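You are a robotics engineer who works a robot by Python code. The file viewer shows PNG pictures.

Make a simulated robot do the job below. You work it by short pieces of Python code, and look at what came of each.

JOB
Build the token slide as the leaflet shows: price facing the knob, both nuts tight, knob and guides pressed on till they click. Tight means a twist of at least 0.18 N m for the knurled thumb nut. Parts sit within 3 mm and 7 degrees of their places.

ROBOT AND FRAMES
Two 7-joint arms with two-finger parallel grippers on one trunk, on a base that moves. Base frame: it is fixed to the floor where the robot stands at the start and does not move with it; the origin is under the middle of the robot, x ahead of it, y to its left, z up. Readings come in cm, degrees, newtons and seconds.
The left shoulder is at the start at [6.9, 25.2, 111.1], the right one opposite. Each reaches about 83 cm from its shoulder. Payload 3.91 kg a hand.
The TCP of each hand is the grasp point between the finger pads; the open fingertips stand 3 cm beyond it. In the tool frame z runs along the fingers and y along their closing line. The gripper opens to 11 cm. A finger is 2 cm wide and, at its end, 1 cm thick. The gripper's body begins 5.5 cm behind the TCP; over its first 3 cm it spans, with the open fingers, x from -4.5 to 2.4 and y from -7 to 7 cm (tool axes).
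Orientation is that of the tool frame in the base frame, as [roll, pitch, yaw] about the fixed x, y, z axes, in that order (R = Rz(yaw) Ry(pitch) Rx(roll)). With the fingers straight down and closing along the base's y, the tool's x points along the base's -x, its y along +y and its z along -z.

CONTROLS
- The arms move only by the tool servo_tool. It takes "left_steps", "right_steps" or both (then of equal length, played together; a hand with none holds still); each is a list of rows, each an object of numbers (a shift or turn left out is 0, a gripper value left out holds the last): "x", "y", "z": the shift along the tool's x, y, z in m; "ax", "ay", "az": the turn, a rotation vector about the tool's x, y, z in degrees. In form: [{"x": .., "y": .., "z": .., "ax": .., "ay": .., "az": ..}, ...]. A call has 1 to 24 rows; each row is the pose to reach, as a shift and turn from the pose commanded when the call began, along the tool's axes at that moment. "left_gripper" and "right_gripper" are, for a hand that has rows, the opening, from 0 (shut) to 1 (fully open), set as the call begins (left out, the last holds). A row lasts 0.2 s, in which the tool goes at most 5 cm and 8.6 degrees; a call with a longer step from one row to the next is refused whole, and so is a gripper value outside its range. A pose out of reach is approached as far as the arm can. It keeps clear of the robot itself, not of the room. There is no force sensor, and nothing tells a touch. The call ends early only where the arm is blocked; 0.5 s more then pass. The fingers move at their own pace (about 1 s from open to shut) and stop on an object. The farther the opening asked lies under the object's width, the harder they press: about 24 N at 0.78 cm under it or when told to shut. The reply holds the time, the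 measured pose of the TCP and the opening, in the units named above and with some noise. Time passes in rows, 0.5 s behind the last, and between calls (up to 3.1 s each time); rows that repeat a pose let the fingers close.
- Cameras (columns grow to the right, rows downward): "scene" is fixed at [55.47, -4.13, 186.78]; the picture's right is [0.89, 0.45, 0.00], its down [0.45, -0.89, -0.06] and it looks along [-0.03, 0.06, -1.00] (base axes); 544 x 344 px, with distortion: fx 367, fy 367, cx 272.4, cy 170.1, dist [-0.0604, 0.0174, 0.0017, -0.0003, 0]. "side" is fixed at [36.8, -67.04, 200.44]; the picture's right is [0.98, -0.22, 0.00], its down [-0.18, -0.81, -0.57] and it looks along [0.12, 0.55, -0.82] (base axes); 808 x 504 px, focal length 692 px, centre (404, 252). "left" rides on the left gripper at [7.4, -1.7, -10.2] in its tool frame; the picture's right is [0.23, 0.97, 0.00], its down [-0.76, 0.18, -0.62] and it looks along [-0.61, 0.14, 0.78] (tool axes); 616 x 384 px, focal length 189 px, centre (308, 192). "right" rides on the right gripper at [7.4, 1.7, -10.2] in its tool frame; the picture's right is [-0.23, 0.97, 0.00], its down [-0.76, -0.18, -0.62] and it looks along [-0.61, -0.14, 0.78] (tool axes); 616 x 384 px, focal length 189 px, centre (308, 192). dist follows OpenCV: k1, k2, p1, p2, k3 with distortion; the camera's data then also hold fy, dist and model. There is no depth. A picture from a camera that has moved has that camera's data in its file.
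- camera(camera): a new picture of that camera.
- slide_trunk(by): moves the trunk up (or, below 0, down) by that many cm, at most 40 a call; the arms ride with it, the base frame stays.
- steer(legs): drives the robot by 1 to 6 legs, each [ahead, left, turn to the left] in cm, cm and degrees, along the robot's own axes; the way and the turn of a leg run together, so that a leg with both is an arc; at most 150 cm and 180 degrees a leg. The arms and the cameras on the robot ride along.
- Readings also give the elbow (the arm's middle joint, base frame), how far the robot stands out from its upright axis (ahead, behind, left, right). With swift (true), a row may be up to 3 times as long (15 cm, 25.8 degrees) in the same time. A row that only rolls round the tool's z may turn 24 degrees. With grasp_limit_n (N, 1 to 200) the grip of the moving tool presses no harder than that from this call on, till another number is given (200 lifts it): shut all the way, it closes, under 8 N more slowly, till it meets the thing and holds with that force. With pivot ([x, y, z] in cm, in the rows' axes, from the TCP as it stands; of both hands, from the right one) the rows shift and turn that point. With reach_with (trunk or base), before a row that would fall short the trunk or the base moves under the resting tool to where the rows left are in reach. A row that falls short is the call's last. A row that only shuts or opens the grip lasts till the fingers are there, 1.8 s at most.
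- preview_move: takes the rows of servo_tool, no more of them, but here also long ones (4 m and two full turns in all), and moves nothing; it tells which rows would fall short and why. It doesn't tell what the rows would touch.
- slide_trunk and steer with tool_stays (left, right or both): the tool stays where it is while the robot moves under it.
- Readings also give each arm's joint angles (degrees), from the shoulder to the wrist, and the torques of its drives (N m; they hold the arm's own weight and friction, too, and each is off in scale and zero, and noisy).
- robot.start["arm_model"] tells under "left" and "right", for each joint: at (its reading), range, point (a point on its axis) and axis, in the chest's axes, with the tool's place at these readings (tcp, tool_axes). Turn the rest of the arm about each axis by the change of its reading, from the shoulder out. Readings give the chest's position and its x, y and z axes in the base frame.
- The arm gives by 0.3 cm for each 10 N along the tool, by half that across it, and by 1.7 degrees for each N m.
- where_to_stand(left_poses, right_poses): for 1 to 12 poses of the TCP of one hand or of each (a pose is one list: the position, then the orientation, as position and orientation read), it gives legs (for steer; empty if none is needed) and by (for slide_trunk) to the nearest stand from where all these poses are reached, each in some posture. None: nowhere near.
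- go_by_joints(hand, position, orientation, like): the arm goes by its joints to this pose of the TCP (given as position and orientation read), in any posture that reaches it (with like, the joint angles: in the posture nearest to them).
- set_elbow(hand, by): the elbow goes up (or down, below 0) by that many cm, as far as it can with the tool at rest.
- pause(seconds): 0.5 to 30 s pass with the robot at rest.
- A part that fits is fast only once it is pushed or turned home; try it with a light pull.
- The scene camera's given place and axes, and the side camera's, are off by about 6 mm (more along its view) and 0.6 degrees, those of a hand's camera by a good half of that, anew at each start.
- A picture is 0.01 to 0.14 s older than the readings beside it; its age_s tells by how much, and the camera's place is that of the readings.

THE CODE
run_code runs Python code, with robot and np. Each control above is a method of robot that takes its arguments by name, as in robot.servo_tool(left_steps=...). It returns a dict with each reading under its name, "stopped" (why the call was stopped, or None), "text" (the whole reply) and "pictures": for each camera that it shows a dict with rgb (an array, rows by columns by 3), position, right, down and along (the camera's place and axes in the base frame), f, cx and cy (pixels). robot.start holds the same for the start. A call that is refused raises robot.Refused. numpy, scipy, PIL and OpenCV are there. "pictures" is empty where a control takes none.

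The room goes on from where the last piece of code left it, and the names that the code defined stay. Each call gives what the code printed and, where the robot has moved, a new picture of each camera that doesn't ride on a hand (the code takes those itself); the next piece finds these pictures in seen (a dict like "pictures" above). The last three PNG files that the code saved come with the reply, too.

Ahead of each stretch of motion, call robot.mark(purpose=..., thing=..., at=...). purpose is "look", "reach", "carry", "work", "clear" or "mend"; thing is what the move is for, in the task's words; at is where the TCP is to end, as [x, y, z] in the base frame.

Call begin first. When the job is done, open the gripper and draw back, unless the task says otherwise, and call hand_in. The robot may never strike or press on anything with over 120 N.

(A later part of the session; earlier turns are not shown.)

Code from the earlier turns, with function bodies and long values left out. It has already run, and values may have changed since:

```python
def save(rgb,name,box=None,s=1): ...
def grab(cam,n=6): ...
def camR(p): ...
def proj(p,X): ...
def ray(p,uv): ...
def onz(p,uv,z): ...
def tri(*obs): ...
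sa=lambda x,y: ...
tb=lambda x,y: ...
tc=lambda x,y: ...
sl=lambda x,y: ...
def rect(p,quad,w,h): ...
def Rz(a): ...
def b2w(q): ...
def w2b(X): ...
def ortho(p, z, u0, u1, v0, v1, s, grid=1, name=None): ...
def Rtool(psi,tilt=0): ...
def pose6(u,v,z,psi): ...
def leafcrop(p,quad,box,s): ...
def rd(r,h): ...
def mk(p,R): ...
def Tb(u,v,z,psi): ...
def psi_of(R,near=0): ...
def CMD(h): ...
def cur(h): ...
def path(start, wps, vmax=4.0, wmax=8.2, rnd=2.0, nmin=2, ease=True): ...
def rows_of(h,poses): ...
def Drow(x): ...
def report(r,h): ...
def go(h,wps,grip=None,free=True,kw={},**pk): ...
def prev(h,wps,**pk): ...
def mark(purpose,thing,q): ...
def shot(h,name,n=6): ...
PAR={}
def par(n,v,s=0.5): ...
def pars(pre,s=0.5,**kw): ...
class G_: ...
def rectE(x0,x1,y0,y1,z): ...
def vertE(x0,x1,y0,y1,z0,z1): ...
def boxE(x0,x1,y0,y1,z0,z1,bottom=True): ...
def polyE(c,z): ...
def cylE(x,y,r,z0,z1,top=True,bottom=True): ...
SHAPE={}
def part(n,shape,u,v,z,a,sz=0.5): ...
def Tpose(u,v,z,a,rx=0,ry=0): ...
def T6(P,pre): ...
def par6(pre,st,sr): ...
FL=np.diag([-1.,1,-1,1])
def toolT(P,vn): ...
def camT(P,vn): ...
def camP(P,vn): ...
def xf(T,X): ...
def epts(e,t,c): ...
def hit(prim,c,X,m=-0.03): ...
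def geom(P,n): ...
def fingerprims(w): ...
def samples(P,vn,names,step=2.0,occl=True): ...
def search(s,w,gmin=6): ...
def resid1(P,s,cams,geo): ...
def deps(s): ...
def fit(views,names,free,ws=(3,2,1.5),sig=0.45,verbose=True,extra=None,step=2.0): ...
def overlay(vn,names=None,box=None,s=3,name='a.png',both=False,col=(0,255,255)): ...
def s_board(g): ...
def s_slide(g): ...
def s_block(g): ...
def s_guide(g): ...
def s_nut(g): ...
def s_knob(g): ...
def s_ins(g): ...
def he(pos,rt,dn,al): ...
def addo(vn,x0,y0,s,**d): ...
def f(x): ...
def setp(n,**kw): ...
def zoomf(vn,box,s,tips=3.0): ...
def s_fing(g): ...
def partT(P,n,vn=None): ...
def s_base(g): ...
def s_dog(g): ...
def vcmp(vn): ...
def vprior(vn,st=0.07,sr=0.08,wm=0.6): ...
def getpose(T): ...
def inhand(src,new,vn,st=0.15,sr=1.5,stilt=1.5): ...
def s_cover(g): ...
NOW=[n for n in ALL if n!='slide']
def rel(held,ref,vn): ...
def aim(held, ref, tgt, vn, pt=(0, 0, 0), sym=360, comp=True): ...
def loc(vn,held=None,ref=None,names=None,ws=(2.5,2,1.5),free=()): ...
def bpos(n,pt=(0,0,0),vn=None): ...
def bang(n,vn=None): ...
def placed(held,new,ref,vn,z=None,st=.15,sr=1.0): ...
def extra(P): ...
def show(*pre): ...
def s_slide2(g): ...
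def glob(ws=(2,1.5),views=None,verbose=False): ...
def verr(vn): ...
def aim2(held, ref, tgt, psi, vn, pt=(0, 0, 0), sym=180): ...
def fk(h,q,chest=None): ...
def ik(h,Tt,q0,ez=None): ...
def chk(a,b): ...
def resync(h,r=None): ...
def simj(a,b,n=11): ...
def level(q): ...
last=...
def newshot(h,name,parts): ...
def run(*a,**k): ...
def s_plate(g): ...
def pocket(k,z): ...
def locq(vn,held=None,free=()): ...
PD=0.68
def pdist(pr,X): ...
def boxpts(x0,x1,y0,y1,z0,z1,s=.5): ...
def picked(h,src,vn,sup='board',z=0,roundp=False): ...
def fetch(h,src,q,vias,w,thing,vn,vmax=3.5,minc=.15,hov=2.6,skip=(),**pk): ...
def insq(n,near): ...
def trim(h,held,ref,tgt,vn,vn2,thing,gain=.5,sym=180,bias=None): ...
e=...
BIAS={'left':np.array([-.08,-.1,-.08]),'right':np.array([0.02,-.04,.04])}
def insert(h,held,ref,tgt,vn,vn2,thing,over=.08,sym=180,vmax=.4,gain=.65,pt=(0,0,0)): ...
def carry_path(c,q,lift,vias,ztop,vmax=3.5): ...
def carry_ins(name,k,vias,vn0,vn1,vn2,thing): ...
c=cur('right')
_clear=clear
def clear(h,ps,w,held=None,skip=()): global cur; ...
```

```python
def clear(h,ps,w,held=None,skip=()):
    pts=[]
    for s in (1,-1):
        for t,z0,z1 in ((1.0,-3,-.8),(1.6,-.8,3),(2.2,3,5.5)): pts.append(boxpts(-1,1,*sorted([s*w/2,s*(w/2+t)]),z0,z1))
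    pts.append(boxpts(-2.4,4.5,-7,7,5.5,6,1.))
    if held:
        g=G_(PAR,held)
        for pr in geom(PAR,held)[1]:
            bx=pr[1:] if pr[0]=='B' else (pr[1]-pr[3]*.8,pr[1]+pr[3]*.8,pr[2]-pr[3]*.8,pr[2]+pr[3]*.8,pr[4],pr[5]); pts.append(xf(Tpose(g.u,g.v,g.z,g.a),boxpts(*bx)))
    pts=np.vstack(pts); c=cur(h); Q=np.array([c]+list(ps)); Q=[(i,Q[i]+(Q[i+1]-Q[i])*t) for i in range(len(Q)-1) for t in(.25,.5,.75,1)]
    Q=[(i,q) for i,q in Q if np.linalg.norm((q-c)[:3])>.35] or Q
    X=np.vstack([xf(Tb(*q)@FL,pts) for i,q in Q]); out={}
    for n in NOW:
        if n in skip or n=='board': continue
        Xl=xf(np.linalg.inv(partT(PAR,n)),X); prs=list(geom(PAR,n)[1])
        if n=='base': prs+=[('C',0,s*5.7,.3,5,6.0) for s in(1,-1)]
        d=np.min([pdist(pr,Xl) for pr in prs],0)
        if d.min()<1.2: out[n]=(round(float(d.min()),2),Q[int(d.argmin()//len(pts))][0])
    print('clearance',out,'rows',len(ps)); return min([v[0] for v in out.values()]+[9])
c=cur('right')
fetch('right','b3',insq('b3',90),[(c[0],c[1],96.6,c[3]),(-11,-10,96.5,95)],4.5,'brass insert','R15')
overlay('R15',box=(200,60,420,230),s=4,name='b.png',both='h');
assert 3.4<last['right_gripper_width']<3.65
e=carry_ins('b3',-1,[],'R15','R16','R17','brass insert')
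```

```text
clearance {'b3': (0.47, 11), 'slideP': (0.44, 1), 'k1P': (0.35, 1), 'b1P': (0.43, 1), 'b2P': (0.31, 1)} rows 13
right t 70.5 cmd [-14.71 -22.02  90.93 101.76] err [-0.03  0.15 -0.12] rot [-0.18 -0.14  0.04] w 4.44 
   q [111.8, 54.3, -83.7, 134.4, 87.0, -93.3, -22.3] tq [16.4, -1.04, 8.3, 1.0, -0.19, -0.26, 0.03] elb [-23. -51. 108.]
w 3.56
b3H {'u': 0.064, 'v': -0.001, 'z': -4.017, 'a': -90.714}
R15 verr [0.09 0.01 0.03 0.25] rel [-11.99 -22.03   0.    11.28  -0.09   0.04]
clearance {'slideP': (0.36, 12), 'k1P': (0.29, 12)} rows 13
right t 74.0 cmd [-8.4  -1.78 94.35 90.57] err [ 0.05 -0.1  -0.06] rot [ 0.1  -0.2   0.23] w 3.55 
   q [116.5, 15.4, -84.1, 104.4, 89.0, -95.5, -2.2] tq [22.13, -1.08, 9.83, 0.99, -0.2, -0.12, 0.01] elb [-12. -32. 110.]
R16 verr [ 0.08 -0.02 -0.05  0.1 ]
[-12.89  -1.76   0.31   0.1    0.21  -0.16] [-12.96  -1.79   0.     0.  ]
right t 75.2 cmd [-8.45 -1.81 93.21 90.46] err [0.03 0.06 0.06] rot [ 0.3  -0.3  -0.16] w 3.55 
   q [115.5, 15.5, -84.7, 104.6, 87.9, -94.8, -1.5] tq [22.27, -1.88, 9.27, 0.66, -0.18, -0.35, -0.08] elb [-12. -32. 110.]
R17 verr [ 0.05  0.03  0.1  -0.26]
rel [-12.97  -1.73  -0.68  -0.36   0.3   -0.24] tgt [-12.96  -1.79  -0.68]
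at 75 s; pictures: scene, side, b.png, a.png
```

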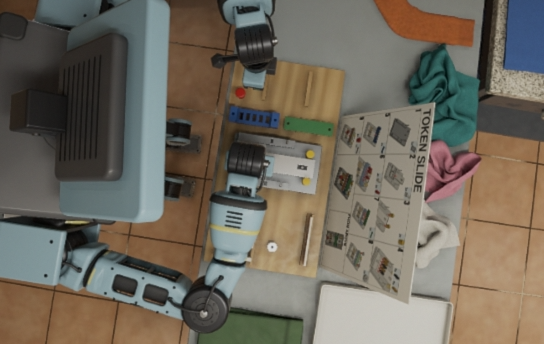

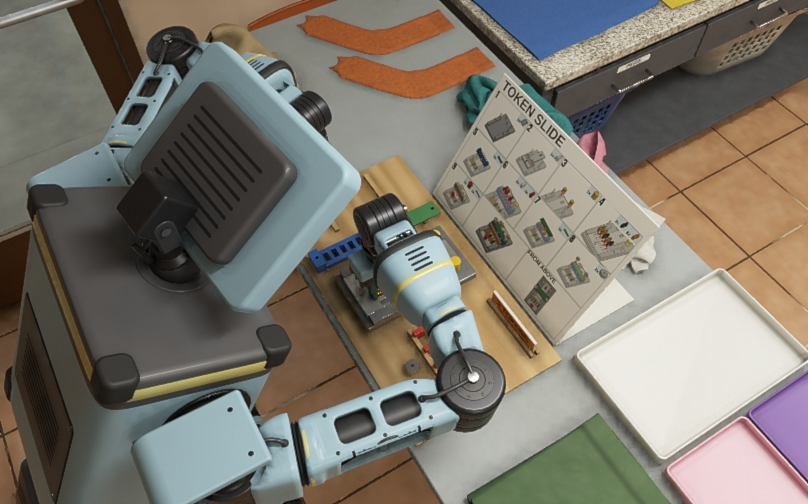

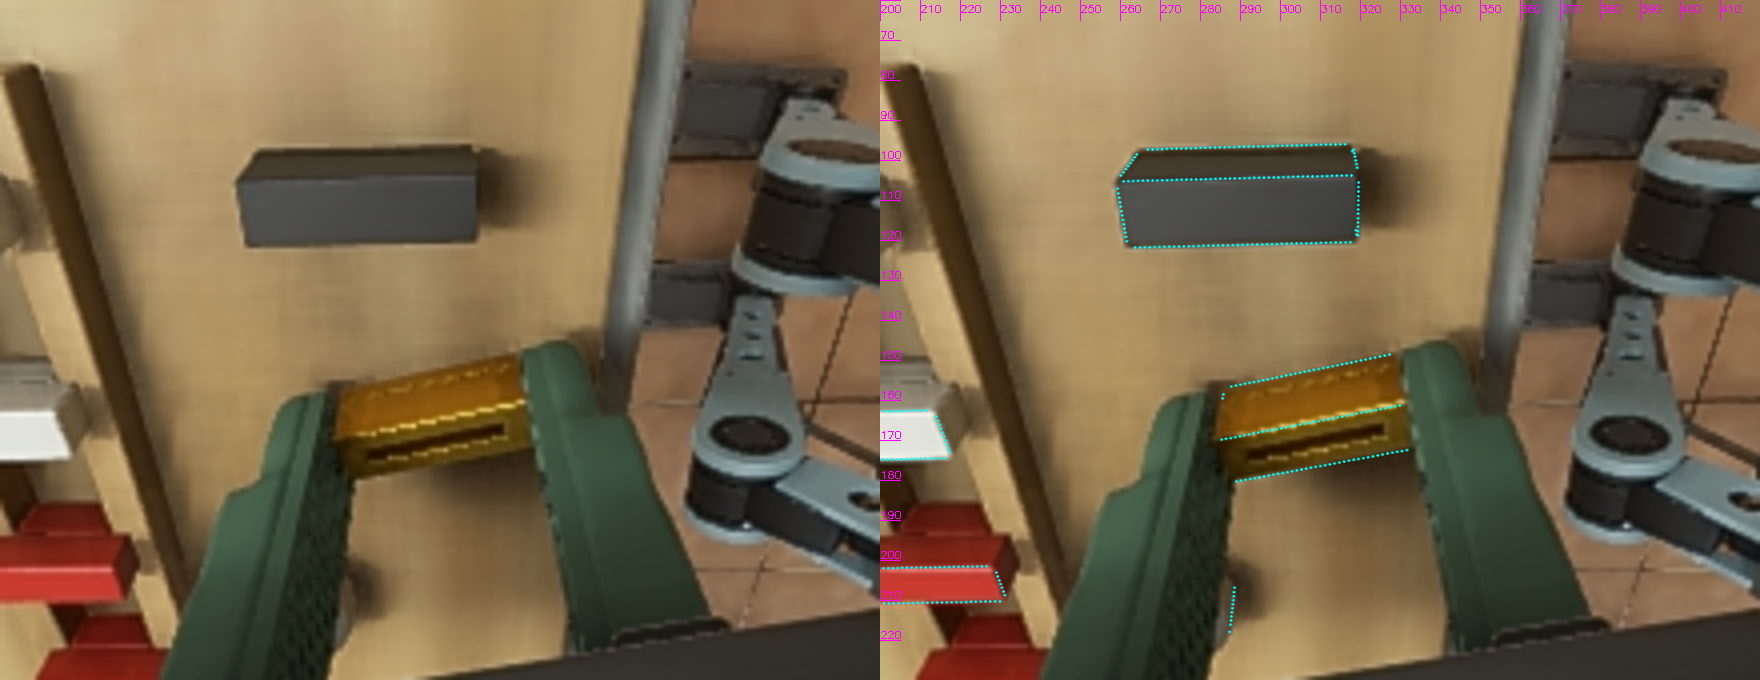

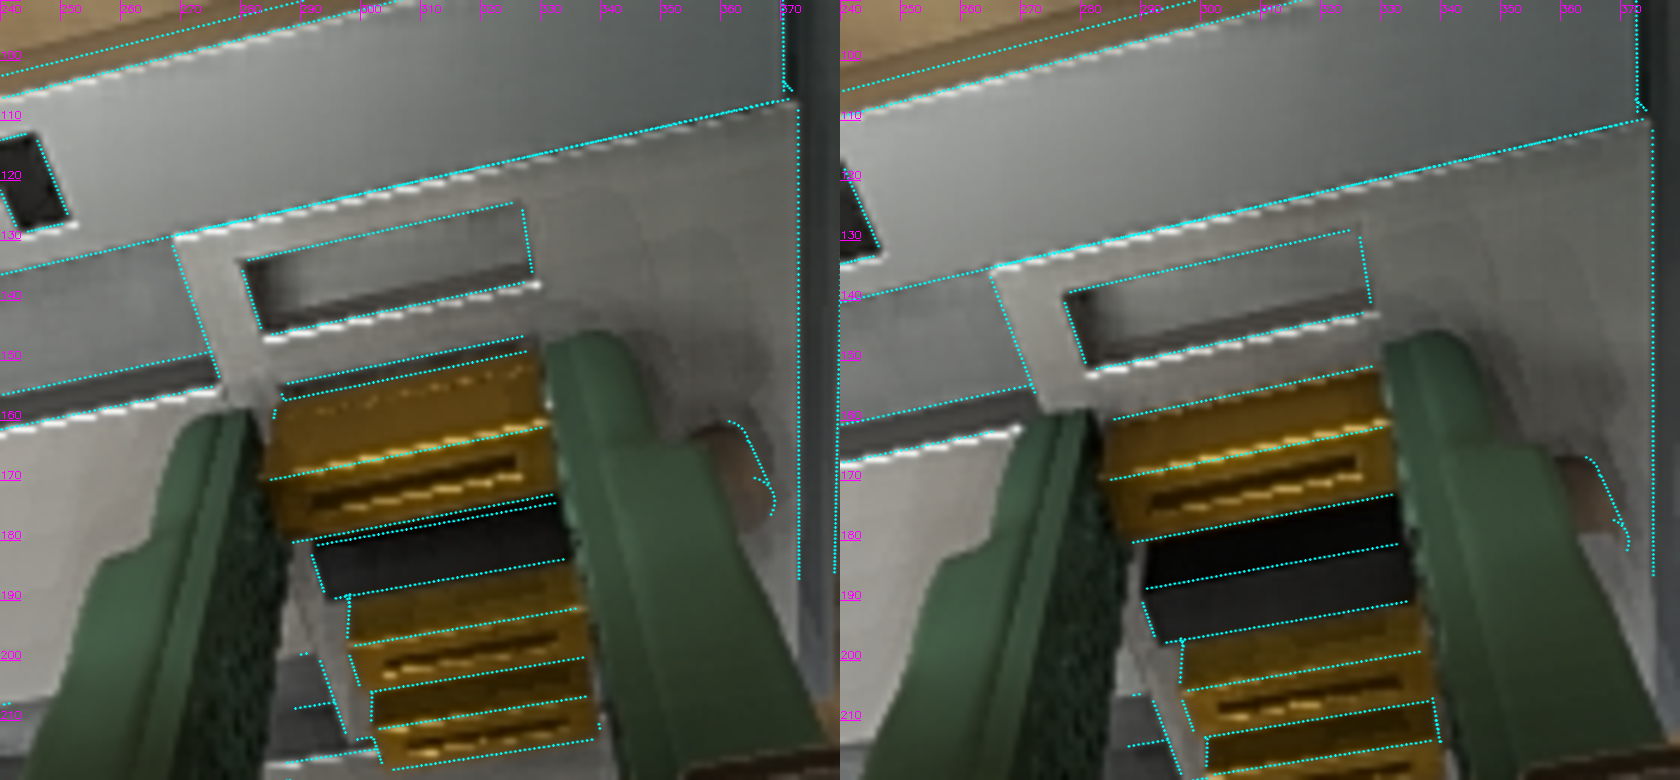

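```python
placed('b3H','b3P','slideP','R17',z=-PD)
BIAS['right']=np.array([.04,0,.03])
c=cur('right')
fetch('right','k2',insq('k2',90)+[0,0,.05,0],[(c[0],c[1],96.6,c[3]),(-10.5,-12,96.5,90)],4.5,'black insert','R18')
overlay('R18',box=(200,60,420,230),s=4,name='b.png',both='h');
assert 3.4<last['right_gripper_width']<3.65
e=carry_ins('k2',-2,[],'R18','R19','R20','black insert')
```

```text
clearance {'k2': (0.47, 11), 'slideP': (0.72, 1), 'k1P': (0.56, 1), 'b3P': (0.36, 1)} rows 13
right t 78.4 cmd [-13.58 -26.08  90.97  90.25] err [ 0.03 -0.19  0.05] rot [ 0.3  -0.3   0.05] w 4.45 
   q [108.9, 61.6, -81.1, 132.6, 86.5, -93.0, -19.9] tq [16.07, 0.36, 8.46, 1.21, -0.13, -0.2, 0.05] elb [-27. -54. 108.]
w 3.53
k2H {'u': 0.095, 'v': 0.001, 'z': -4.091, 'a': -90.345}
R18 verr [ 0.11 -0.06  0.04  0.06] rel [-10.82 -26.11  -0.01  -0.06   0.22  -0.12]
clearance {'base': (0.64, 12), 'slideP': (0.37, 12), 'b3P': (0.46, 12)} rows 13
right t 81.8 cmd [-8.42 -3.65 94.43 90.2 ] err [0.1  0.04 0.01] rot [ 0.  -0.2  0.1] w 3.53 
   q [117.1, 18.3, -83.7, 106.7, 89.8, -96.0, -2.2] tq [22.17, -2.03, 9.92, 0.86, -0.16, -0.17, 0.03] elb [-12. -34. 110.]
R19 verr [ 0.07  0.09  0.02 -0.04]
[-12.93  -3.48   0.39  -0.04   0.13  -0.07] [-12.96  -3.58   0.     0.  ]
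right t 83.0 cmd [-8.45 -3.72 93.29 90.24] err [0.12 0.   0.07] rot [ 0.2  -0.1   0.06] w 3.53 
   q [116.1, 18.7, -84.3, 107.2, 88.6, -95.1, -2.2] tq [21.85, -0.32, 8.36, 0.97, -0.1, -0.68, -0.02] elb [-13. -35. 109.]
R20 verr [ 0.03  0.06  0.16 -0.1 ]
rel [-12.99  -3.58  -0.61  -0.05   0.22  -0.11] tgt [-12.96  -3.58  -0.68]
at 83 s; pictures: scene, side, b.png, a.png
```

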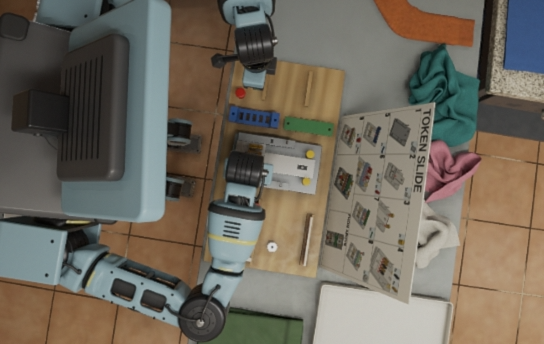

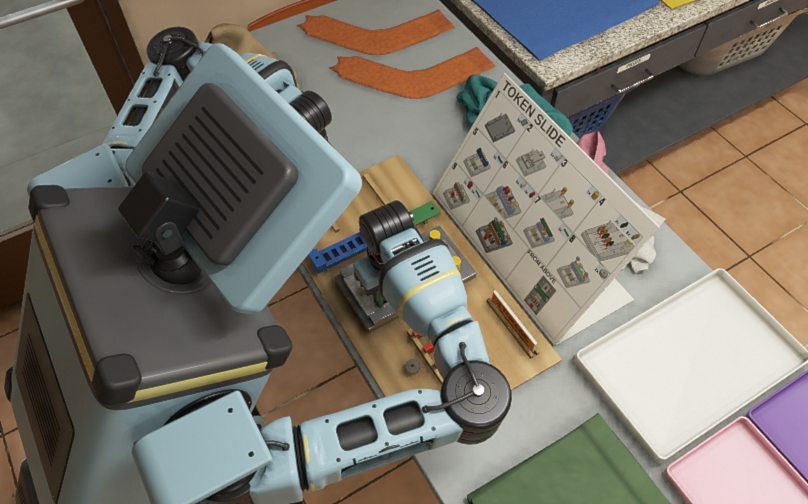

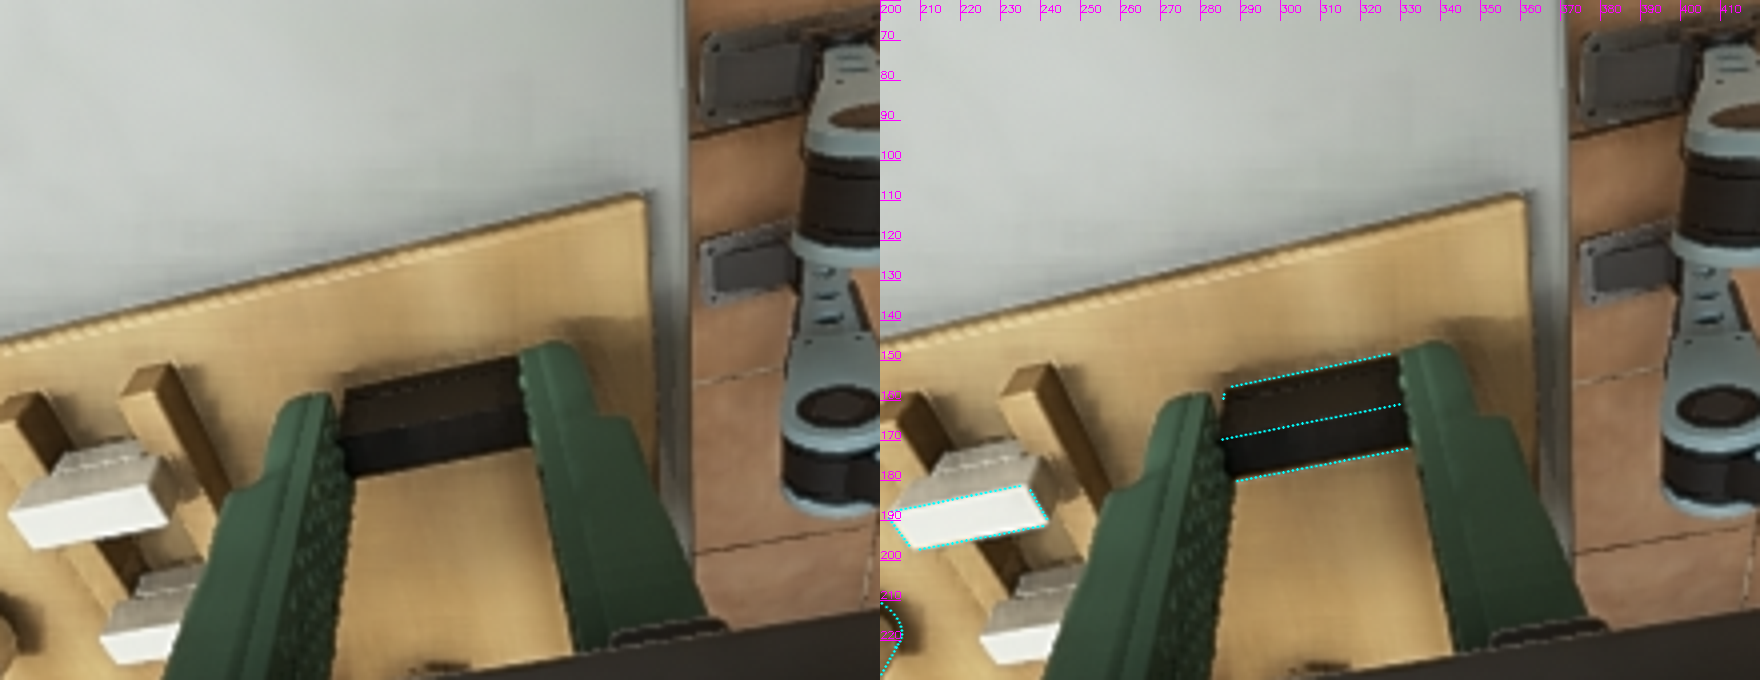

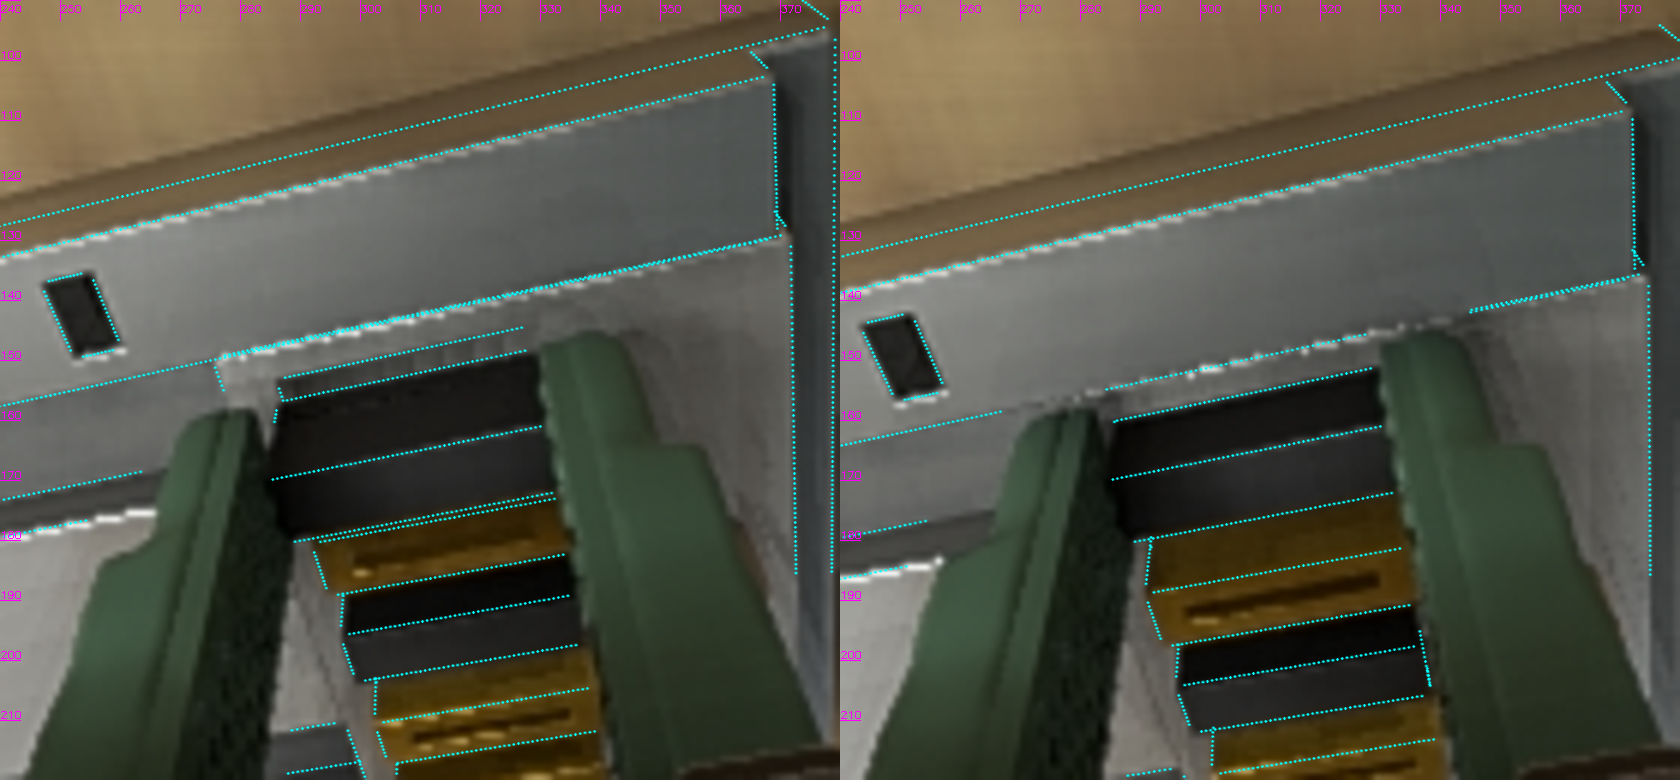

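```python
placed('k2H','k2P','slideP','R20',z=-PD)
def s_dog(g):
    E=boxE(-g.l,g.l,-g.w,g.w,-g.t,0)+vertE(-g.sl,g.sl,-g.sw,g.sw,-g.h+.3,-g.t)
    return E,[('B',-g.l,g.l,-g.w,g.w,-g.t,0),('B',-g.sl,g.sl,-g.sw,g.sw,-g.h,-g.t)]
SHAPE['Dog']=s_dog; par('Dog.t',1.0,.3); par('Dog.sl',.97,.1); par('Dog.sw',.48,.05); par('Dog.h',2.4,1e-3)
DG=['d%d'%i for i in range(1,6)]
fit(['R2','R3','R8','L5','L6','L7','R18','R15','R12','L1'],DG,DG+['Dog'],ws=(2.5,2,1.5))
overlay('L6',box=(380,150,560,235),s=9,name='a.png',both=True,names=DG); overlay('R2',box=(310,60,520,180),s=7.5,name='b.png',names=DG); overlay('R10',box=(250,170,420,240),s=9,name='c.png',names=[]);
```

```text
n 3053 med|e| 0.2 {'R2': 0.23, 'R3': 0.23, 'R8': 0.21, 'L5': 0.16, 'L6': 0.17, 'L7': 0.19, 'R18': 0.17, 'R15': 0.2, 'R12': 0.26, 'L1': 0.18}
   Dog l=1.471(2) w=0.483(2) t=1.099(7) sl=0.988(5) sw=0.510(5)
   d1 u=-6.604(4) v=-11.738(5) z=89.294(5) a=-0.608(283)
   d2 u=-6.604(3) v=-15.331(5) z=89.306(5) a=-0.549(263)
   d3 u=-6.605(4) v=-18.923(5) z=89.308(5) a=-0.165(261)
   d4 u=-6.595(4) v=-22.510(3) z=89.311(5) a=-0.080(171)
   d5 u=-6.594(3) v=-26.097(2) z=89.317(4) a=0.137(121)
at 83 s; pictures: a.png, b.png, c.png
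```

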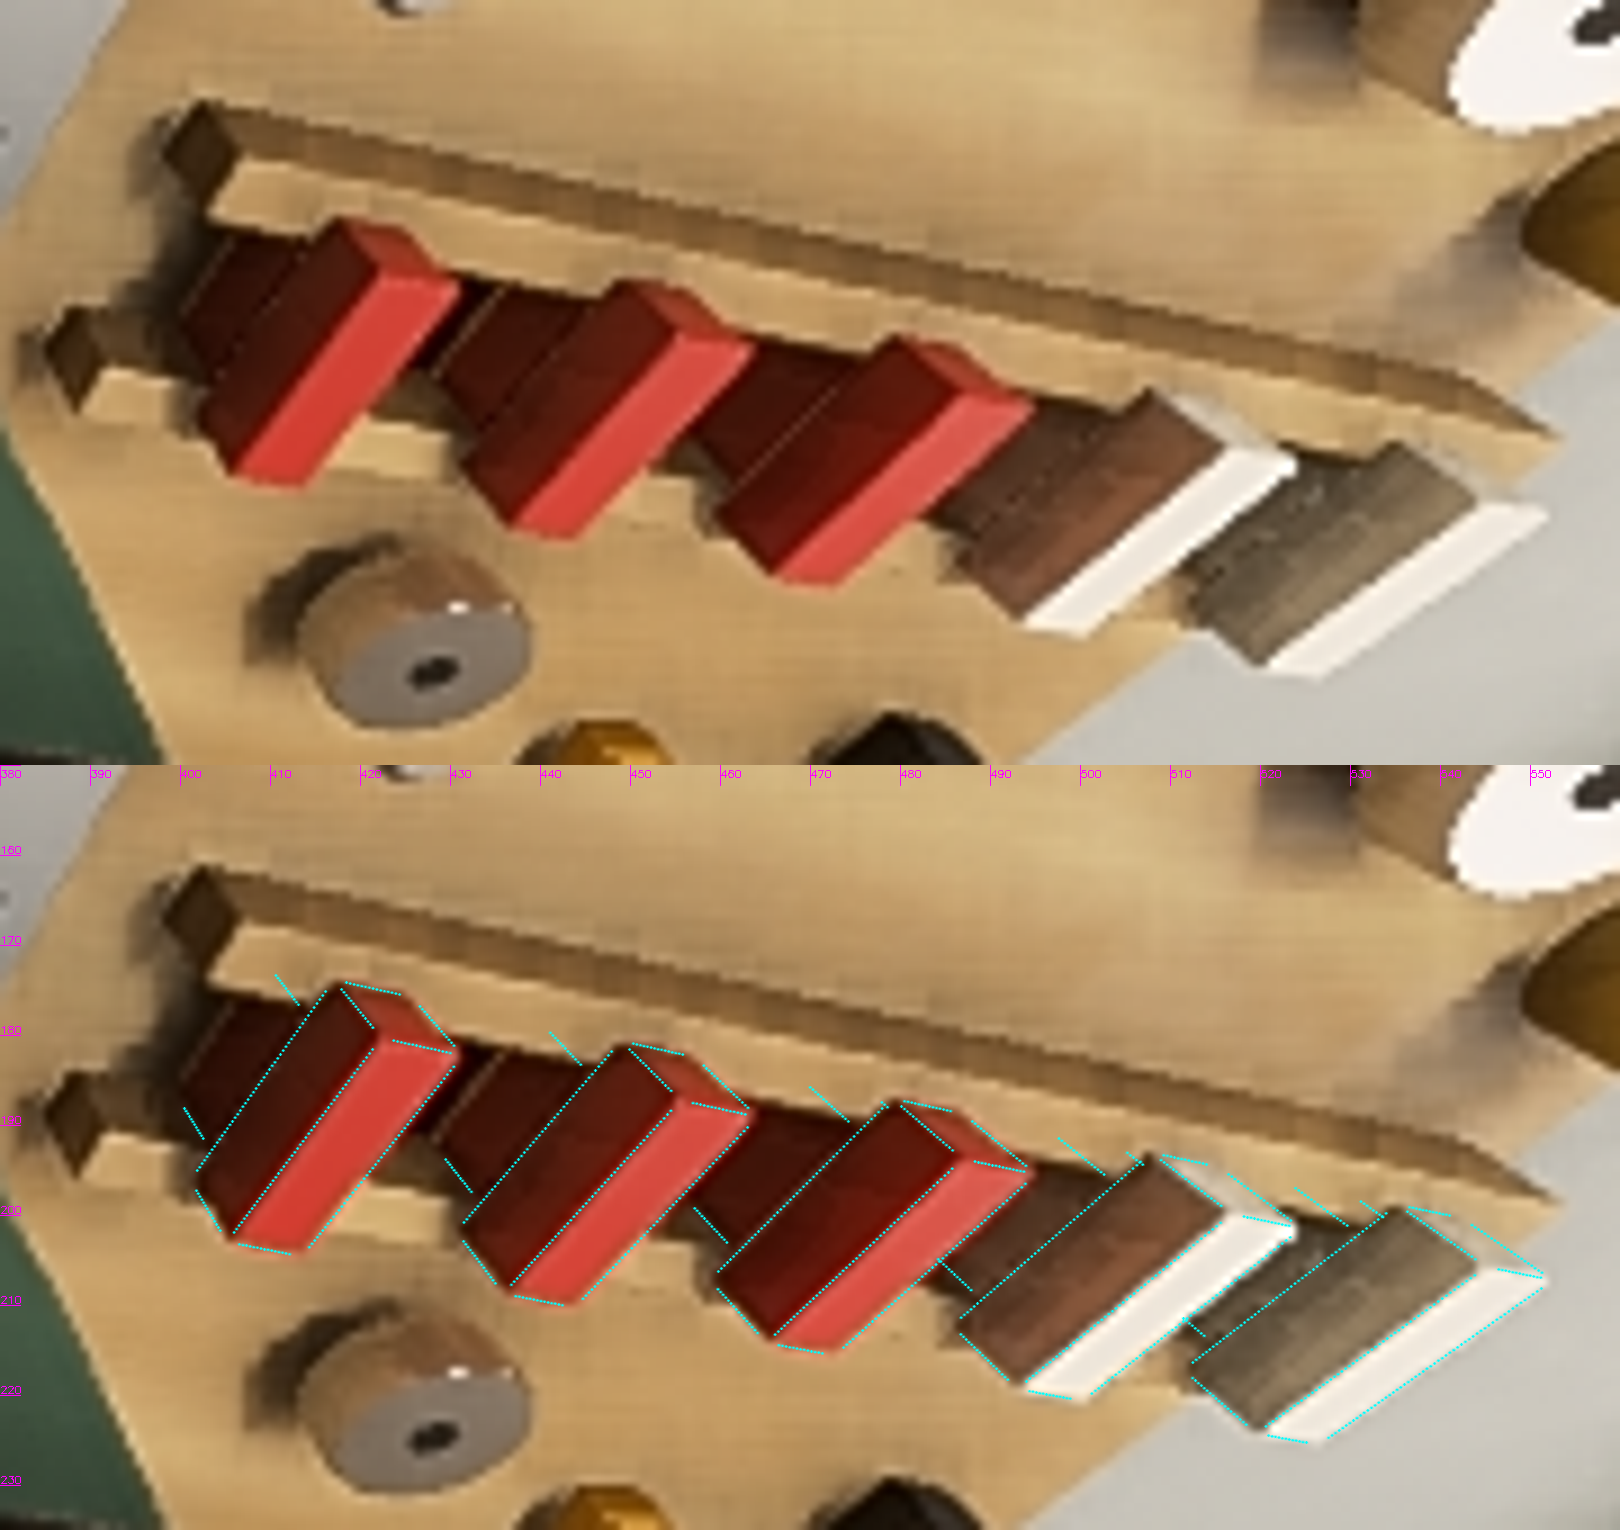

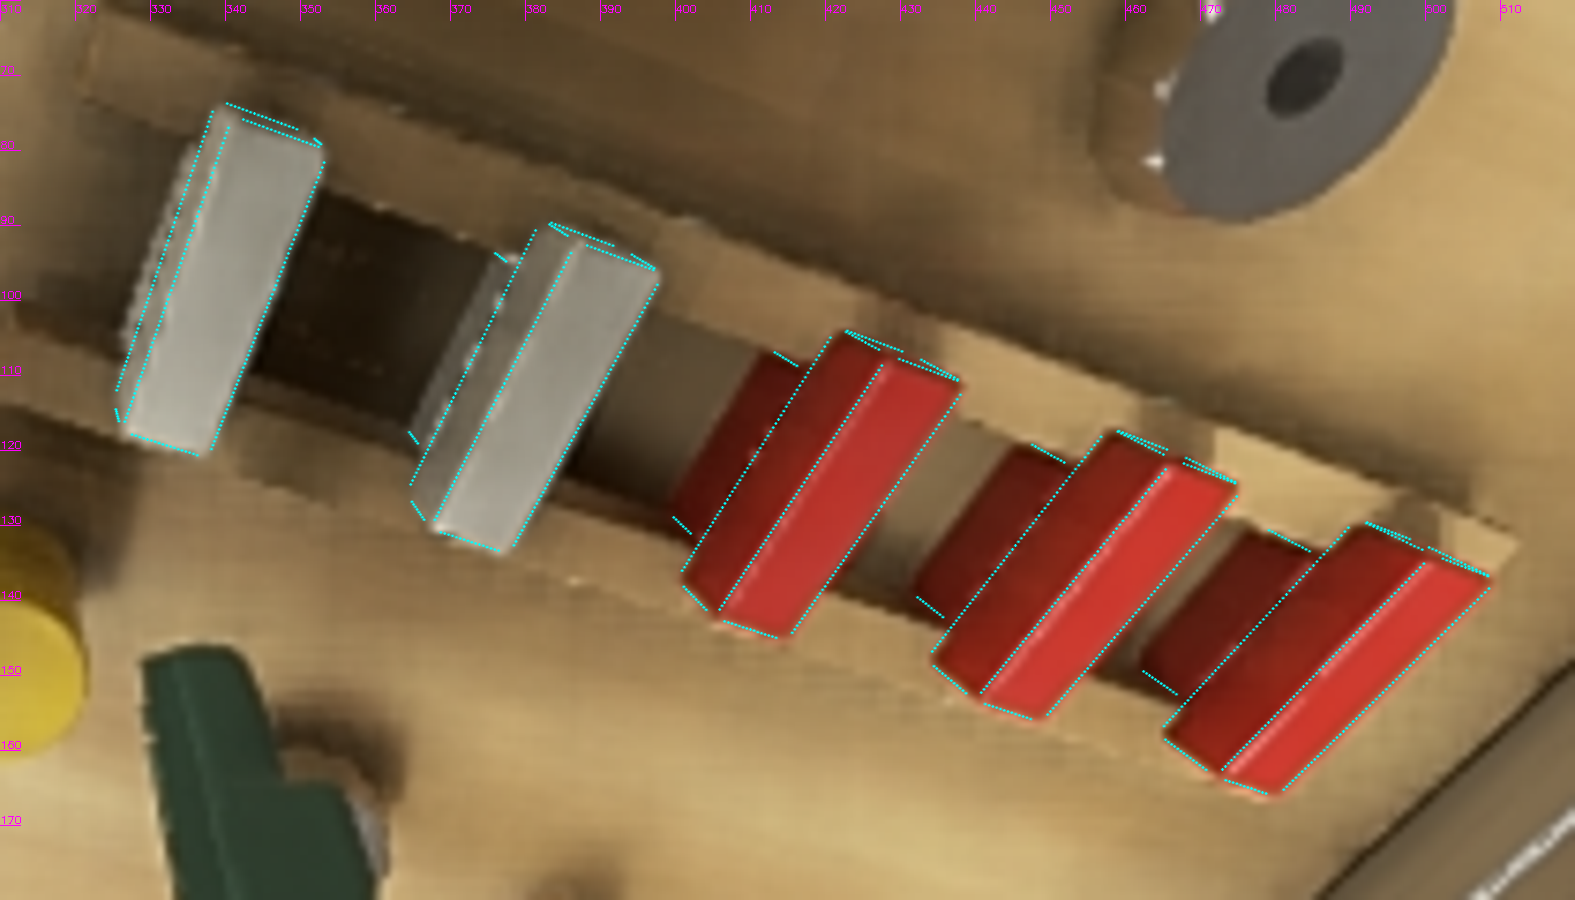

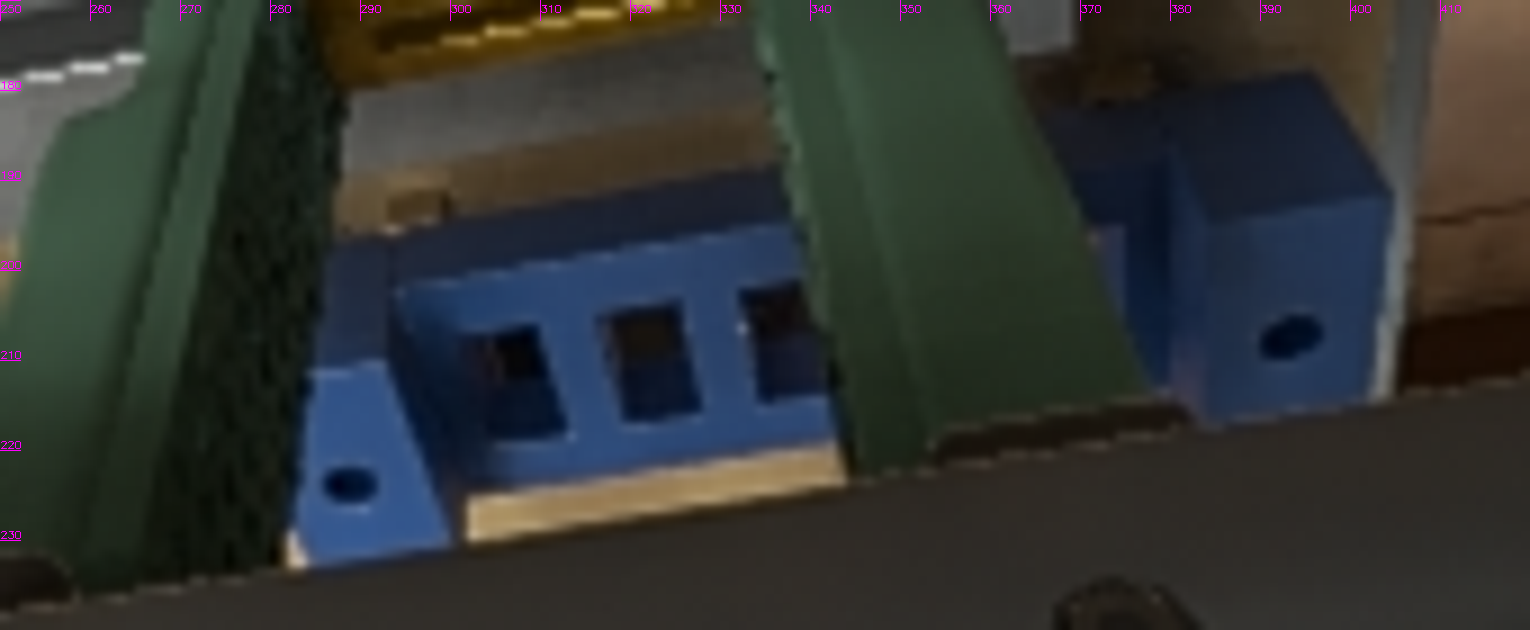

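```python
for d in DG: setp(d,a=0)
def s_dog(g):
    E=boxE(-g.l,g.l,-g.w,g.w,-g.t,0)
    return E,[('B',-g.l,g.l,-g.w,g.w,-g.t,0),('B',-g.sl,g.sl,-g.sw,g.sw,-g.h,-g.t)]
SHAPE['Dog']=s_dog; par('Dog.sl',.97,1e-3); par('Dog.sw',.48,1e-3)
def dogq(n):
    b=bpos(n); return np.r_[b[0],b[1],b[2]-.8+2.98,90]-np.r_[BIAS['right'],0]
def fetch_path(h,q,vias,release=True,vmax=3.5,hov=2.6):
    c=cur(h); ps=path(c,vias+[(q[0],q[1],q[2]+hov+1.5,q[3]),(q[0],q[1],q[2]+hov-1,q[3])],vmax=vmax,rnd=2.,ease=False)
    return ([c] if release else [])+[c+(ps[0]-c)*.4]+ps+[q+[0,0,.7,0],q+[0,0,.15,0],q]
cr=cur('right'); qr=dogq('d3'); pr=fetch_path('right',qr,[(cr[0],cr[1],96.3,cr[3])])
b=bpos('block'); ql=np.r_[b[0],b[1],b[2]-PAR['Block.h']+.2+2.98,bang('block')+90]-np.r_[BIAS['left'],0]; print(ql,qr)
pl=fetch_path('left',ql,[],release=False,vmax=2.0,hov=3)
clear('right',pr,4.1); clear('left',pl,5.2)
mark('reach','blue block',ql)
run(left=pl,right=pr,lg=5.2,rg=4.1)
run(left=[cur('left')],right=[cur('right')],lg=0,rg=0)
NOW.remove('d3'); ZBLK=bpos('block')[2]-PAR['board.z']; ZDOG=bpos('d3')[2]-PAR['board.z']
picked('left','block','L19',z=ZBLK); picked('right','d3','R21',z=ZDOG)
overlay('L19',s=2.6,name='a.png',both=True); overlay('R21',box=(200,60,420,230),s=4,name='b.png',both='h');
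```

```text
[-9.99 11.62 90.86 -0.01] [ -6.64 -18.92  91.46  90.  ]
clearance {'base': (0.68, 1), 'n1': (0.77, 10), 'd3': (0.54, 8), 'slideP': (0.88, 1), 'b3P': (0.75, 1), 'k2P': (0.25, 1)} rows 11
clearance {'base': (0.7, 9), 'block': (0.52, 7)} rows 10
left t 85.3 cmd [-9.99 11.62 90.86 -0.01] err [-0.05 -0.29 -0.11] rot [-0.2  -0.2   0.01] w 5.22 
   q [119.0, 37.1, -92.4, 120.8, 88.6, -87.8, 83.9] tq [14.18, 0.74, 8.02, -0.63, 0.14, 0.0, 0.04] elb [-17.  42. 111.]
right t 85.3 cmd [ -6.64 -18.92  91.46  90.  ] err [ 0.12 -0.15 -0.03] rot [-0.2 -0.2 -0.1] w 4.08 
   q [112.1, 43.6, -82.9, 116.1, 86.3, -94.4, -17.9] tq [20.32, -1.31, 9.47, 1.25, -0.12, -0.19, 0.04] elb [-19. -47. 108.]
left t 86.1 cmd [-9.99 11.62 90.86 -0.01] err [-0.07 -0.29 -0.11] rot [-0.3  -0.3   0.01] w 3.96 
   q [118.9, 37.1, -92.4, 120.8, 88.5, -87.8, 83.9] tq [14.23, 1.27, 8.31, -0.46, 0.21, -0.01, 0.04] elb [-17.  42. 111.]
right t 86.1 cmd [ -6.64 -18.92  91.46  90.  ] err [ 0.1  -0.14 -0.02] rot [-0.2 -0.2 -0.1] w 2.9 
   q [112.1, 43.6, -82.9, 116.1, 86.3, -94.4, -17.9] tq [20.61, -0.51, 9.48, 0.91, -0.13, -0.23, -0.02] elb [-19. -47. 108.]
blockH {'u': -0.035, 'v': -0.018, 'z': -0.753, 'a': -90.026}
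L19 verr [-0.05 -0.13 -0.07 -0.04] rel [ -7.41  11.4    3.1  -90.09   0.25  -0.31]
d3H {'u': 0.043, 'v': -0.0, 'z': -2.095, 'a': -89.907}
R21 verr [ 0.09 -0.04 -0.06 -0.04] rel [ -3.91 -19.     2.37   0.03  -0.14  -0.04]
at 86 s; pictures: scene, side, a.png, b.png
```

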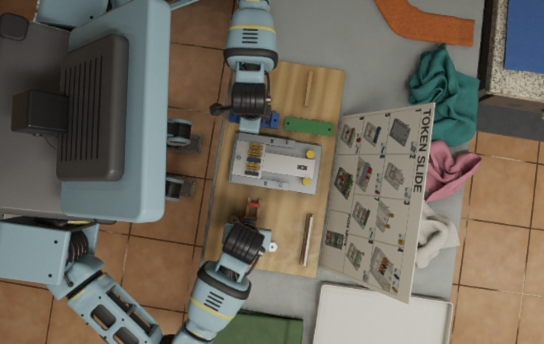

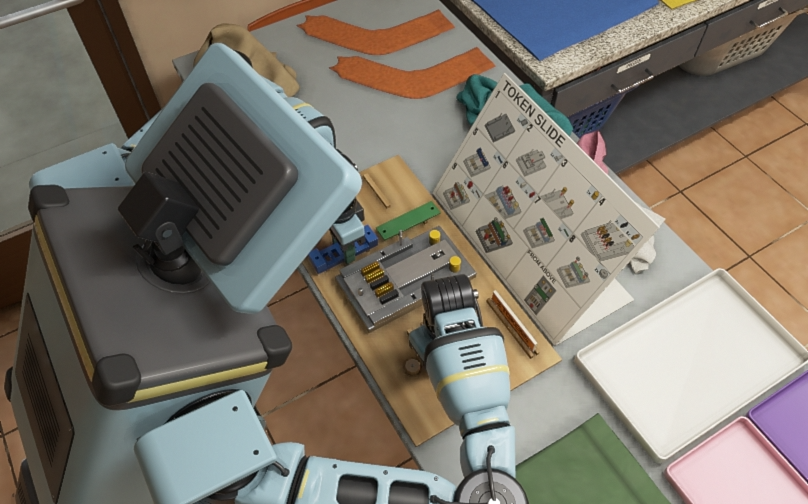

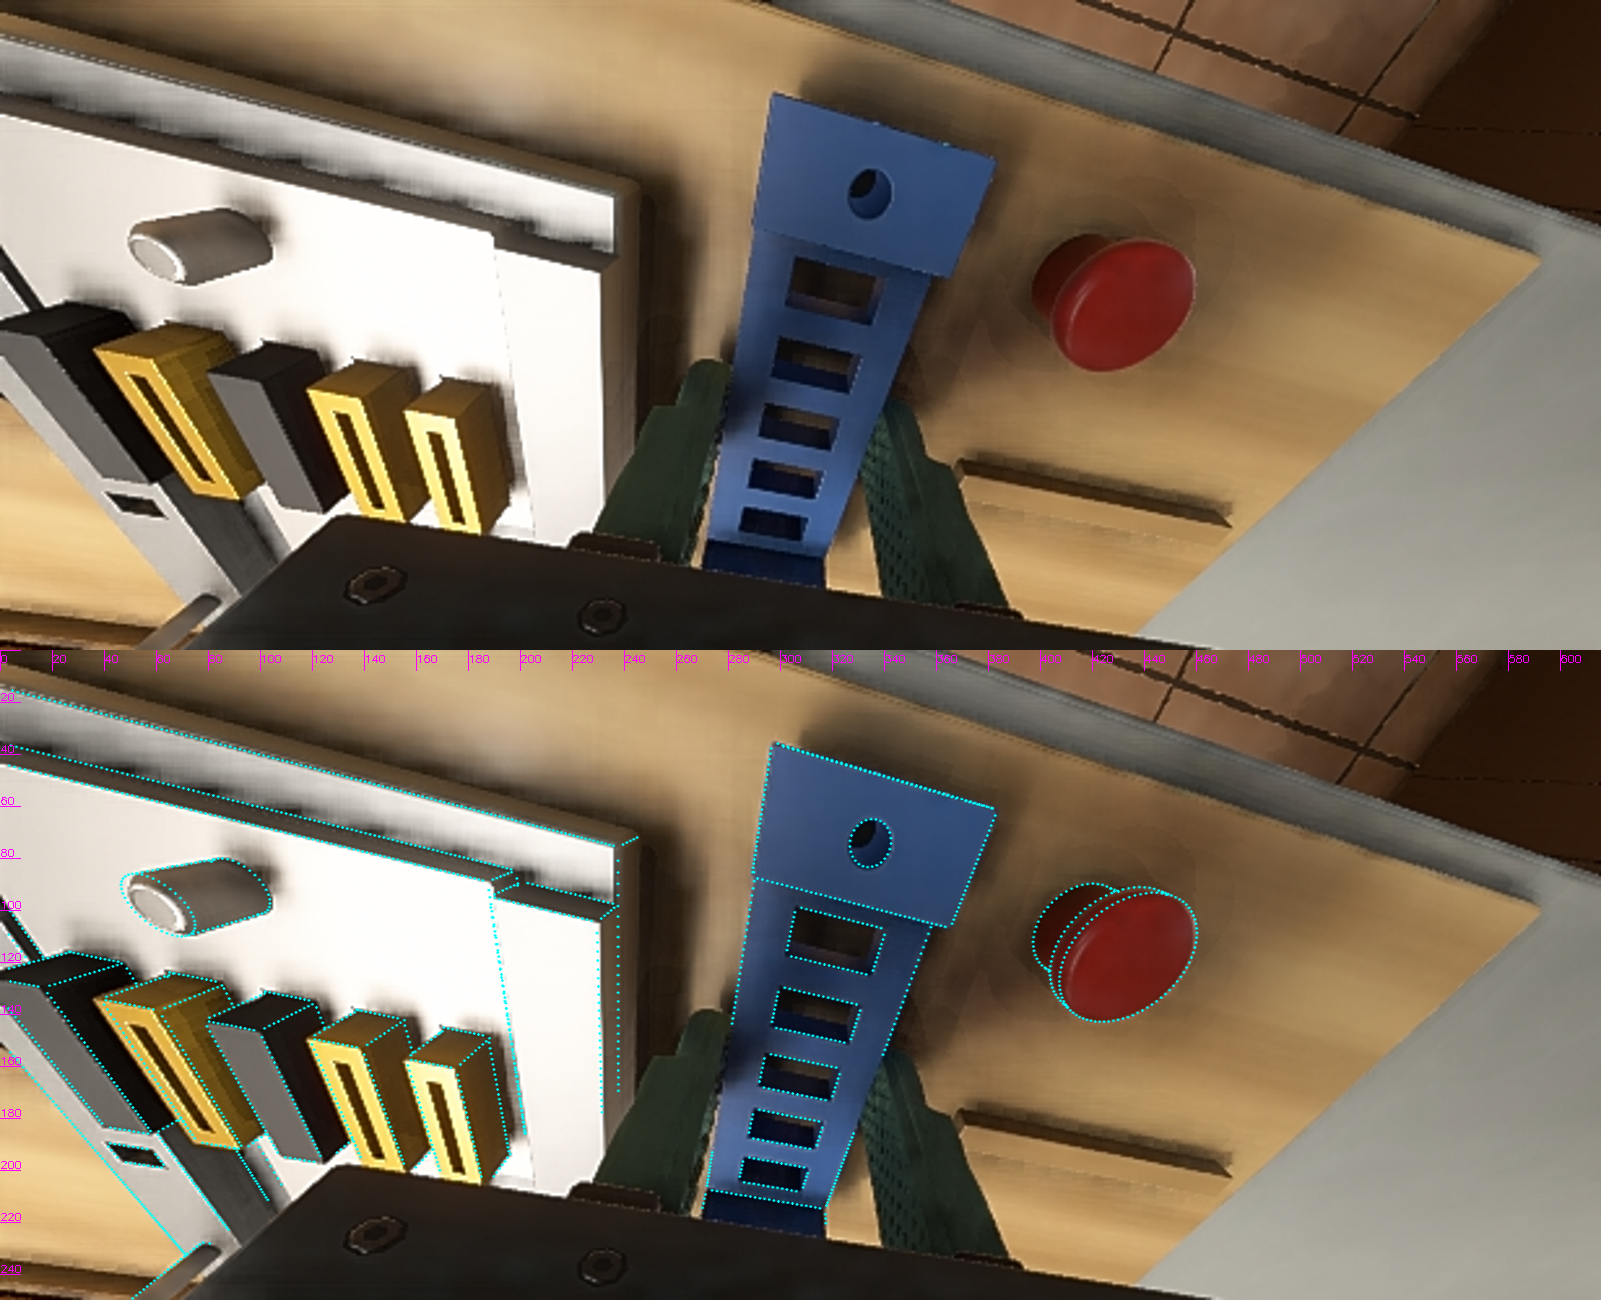

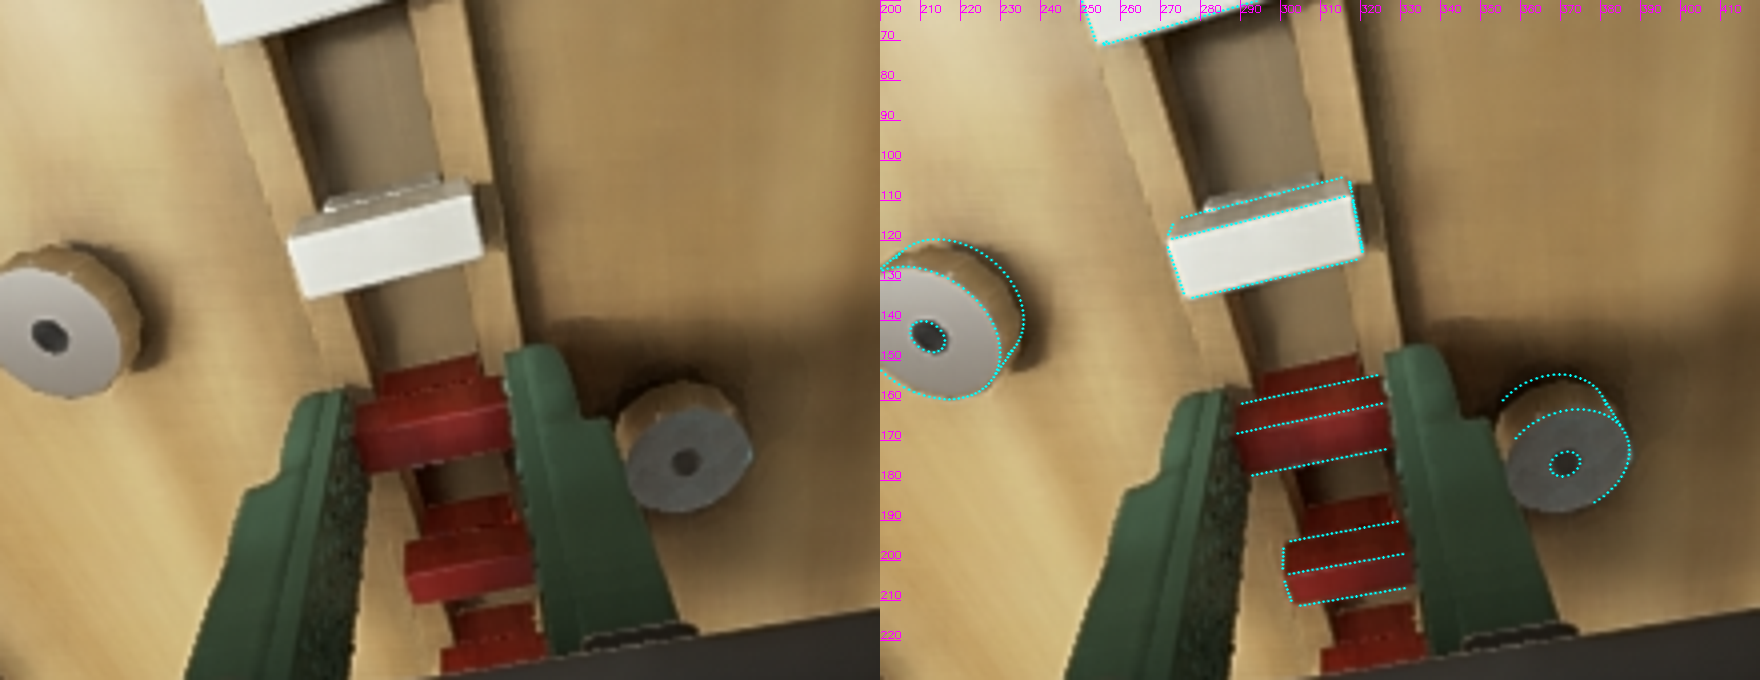

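```python
X,e=tri((camP(PAR,'L7'),np.array([1188,438])/2.6),(camP(PAR,'L6'),np.array([1110,381])/2.6),(camP(PAR,'L5'),np.array([360+238/6,707/6])),(camP(PAR,'L16'),np.array([0,0.]))) if False else tri((camP(PAR,'L7'),np.array([1188,438])/2.6),(camP(PAR,'L6'),np.array([1110,381])/2.6),(camP(PAR,'L5'),np.array([360+238/6,707/6])))
print(xf(np.linalg.inv(partT(PAR,'base')),X),e)
p=camP(PAR,'L16'); Tbs=partT(PAR,'base')
for z in (5.8,6.0,6.2): print(z,proj(p,xf(Tbs,[0,5.7,z]))*2.6,'seen (1293,317)')
VS2=['L5','L6','L7','L10','L16','L19','R4','R10','R13','R16','R19','R21','L14','L8','R2','R8','L1','R1']
SS=glob(views=VS2); show('base','Base','slideP','blockH','Block','k1P','k2P','b1P','b2P','b3P','g1P','g2P','heleft','heright','board')
```

```text
[-0.02 -5.72  5.72] [array([-0.1, -0.4]), array([0.2, 0.5]), array([-0.1, -0.1])]
5.8 [1291.17  316.84] seen (1293,317)
6.0 [1299.74  320.6 ] seen (1293,317)
6.2 [1308.63  324.48] seen (1293,317)
base {'u': -0.403, 'v': 0.047, 'z': 88.78, 'a': -0.025}
Base {'x0': -14.039, 'x1': 9.553, 'w': 6.664, 't': 1.8, 'wi': 4.708, 'r0': -12.961, 'r1': 2.179, 'rh': 1.396, 'sy': 5.69, 'sr': 0.288, 'gx': 6.502, 'gy': 3.624, 'gr': 0.36, 'px': -3.987, 'pl': 0.347, 'py': 5.692, 'pw': 0.55, 'cx': 5.067, 'cr': 0.463}
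slideP {'u': 4.992, 'v': -0.049, 'z': 1.193, 'a': -0.132}
blockH {'u': -0.032, 'v': -0.018, 'z': -0.767, 'a': -90.003}
Block {'w': 1.982, 'l': 6.67, 'li': 4.695, 'h': 2.425, 'd': 1.261, 'hy': 5.688, 'hr': 0.372, 'px': -0.004, 'pl': 1.024, 'pp': 1.796, 'pw': 0.526}
k1P {'u': -12.96, 'v': 0.001, 'z': -0.635, 'a': -0.234}
k2P {'u': -13.006, 'v': -3.613, 'z': -0.643, 'a': 0.305}
b1P {'u': -12.957, 'v': 3.577, 'z': -0.644, 'a': 0.355}
b2P {'u': -13.009, 'v': 1.801, 'z': -0.644, 'a': -0.017}
b3P {'u': -13.014, 'v': -1.78, 'z': -0.613, 'a': 0.261}
g1P {'u': 6.503, 'v': 3.604, 'z': 0.128}
g2P {'u': 6.492, 'v': -3.616, 'z': 0.129}
heleft {'x': 0.08, 'y': 0.17, 'z': 1.106, 'ax': -0.192, 'ay': -0.053, 'az': -0.009}
heright {'x': 0.018, 'y': -0.035, 'z': 0.364, 'ax': -0.141, 'ay': -0.025, 'az': 0.064}
board {'z': 86.932}
at 86 s; pictures: none, as the robot has not moved
```

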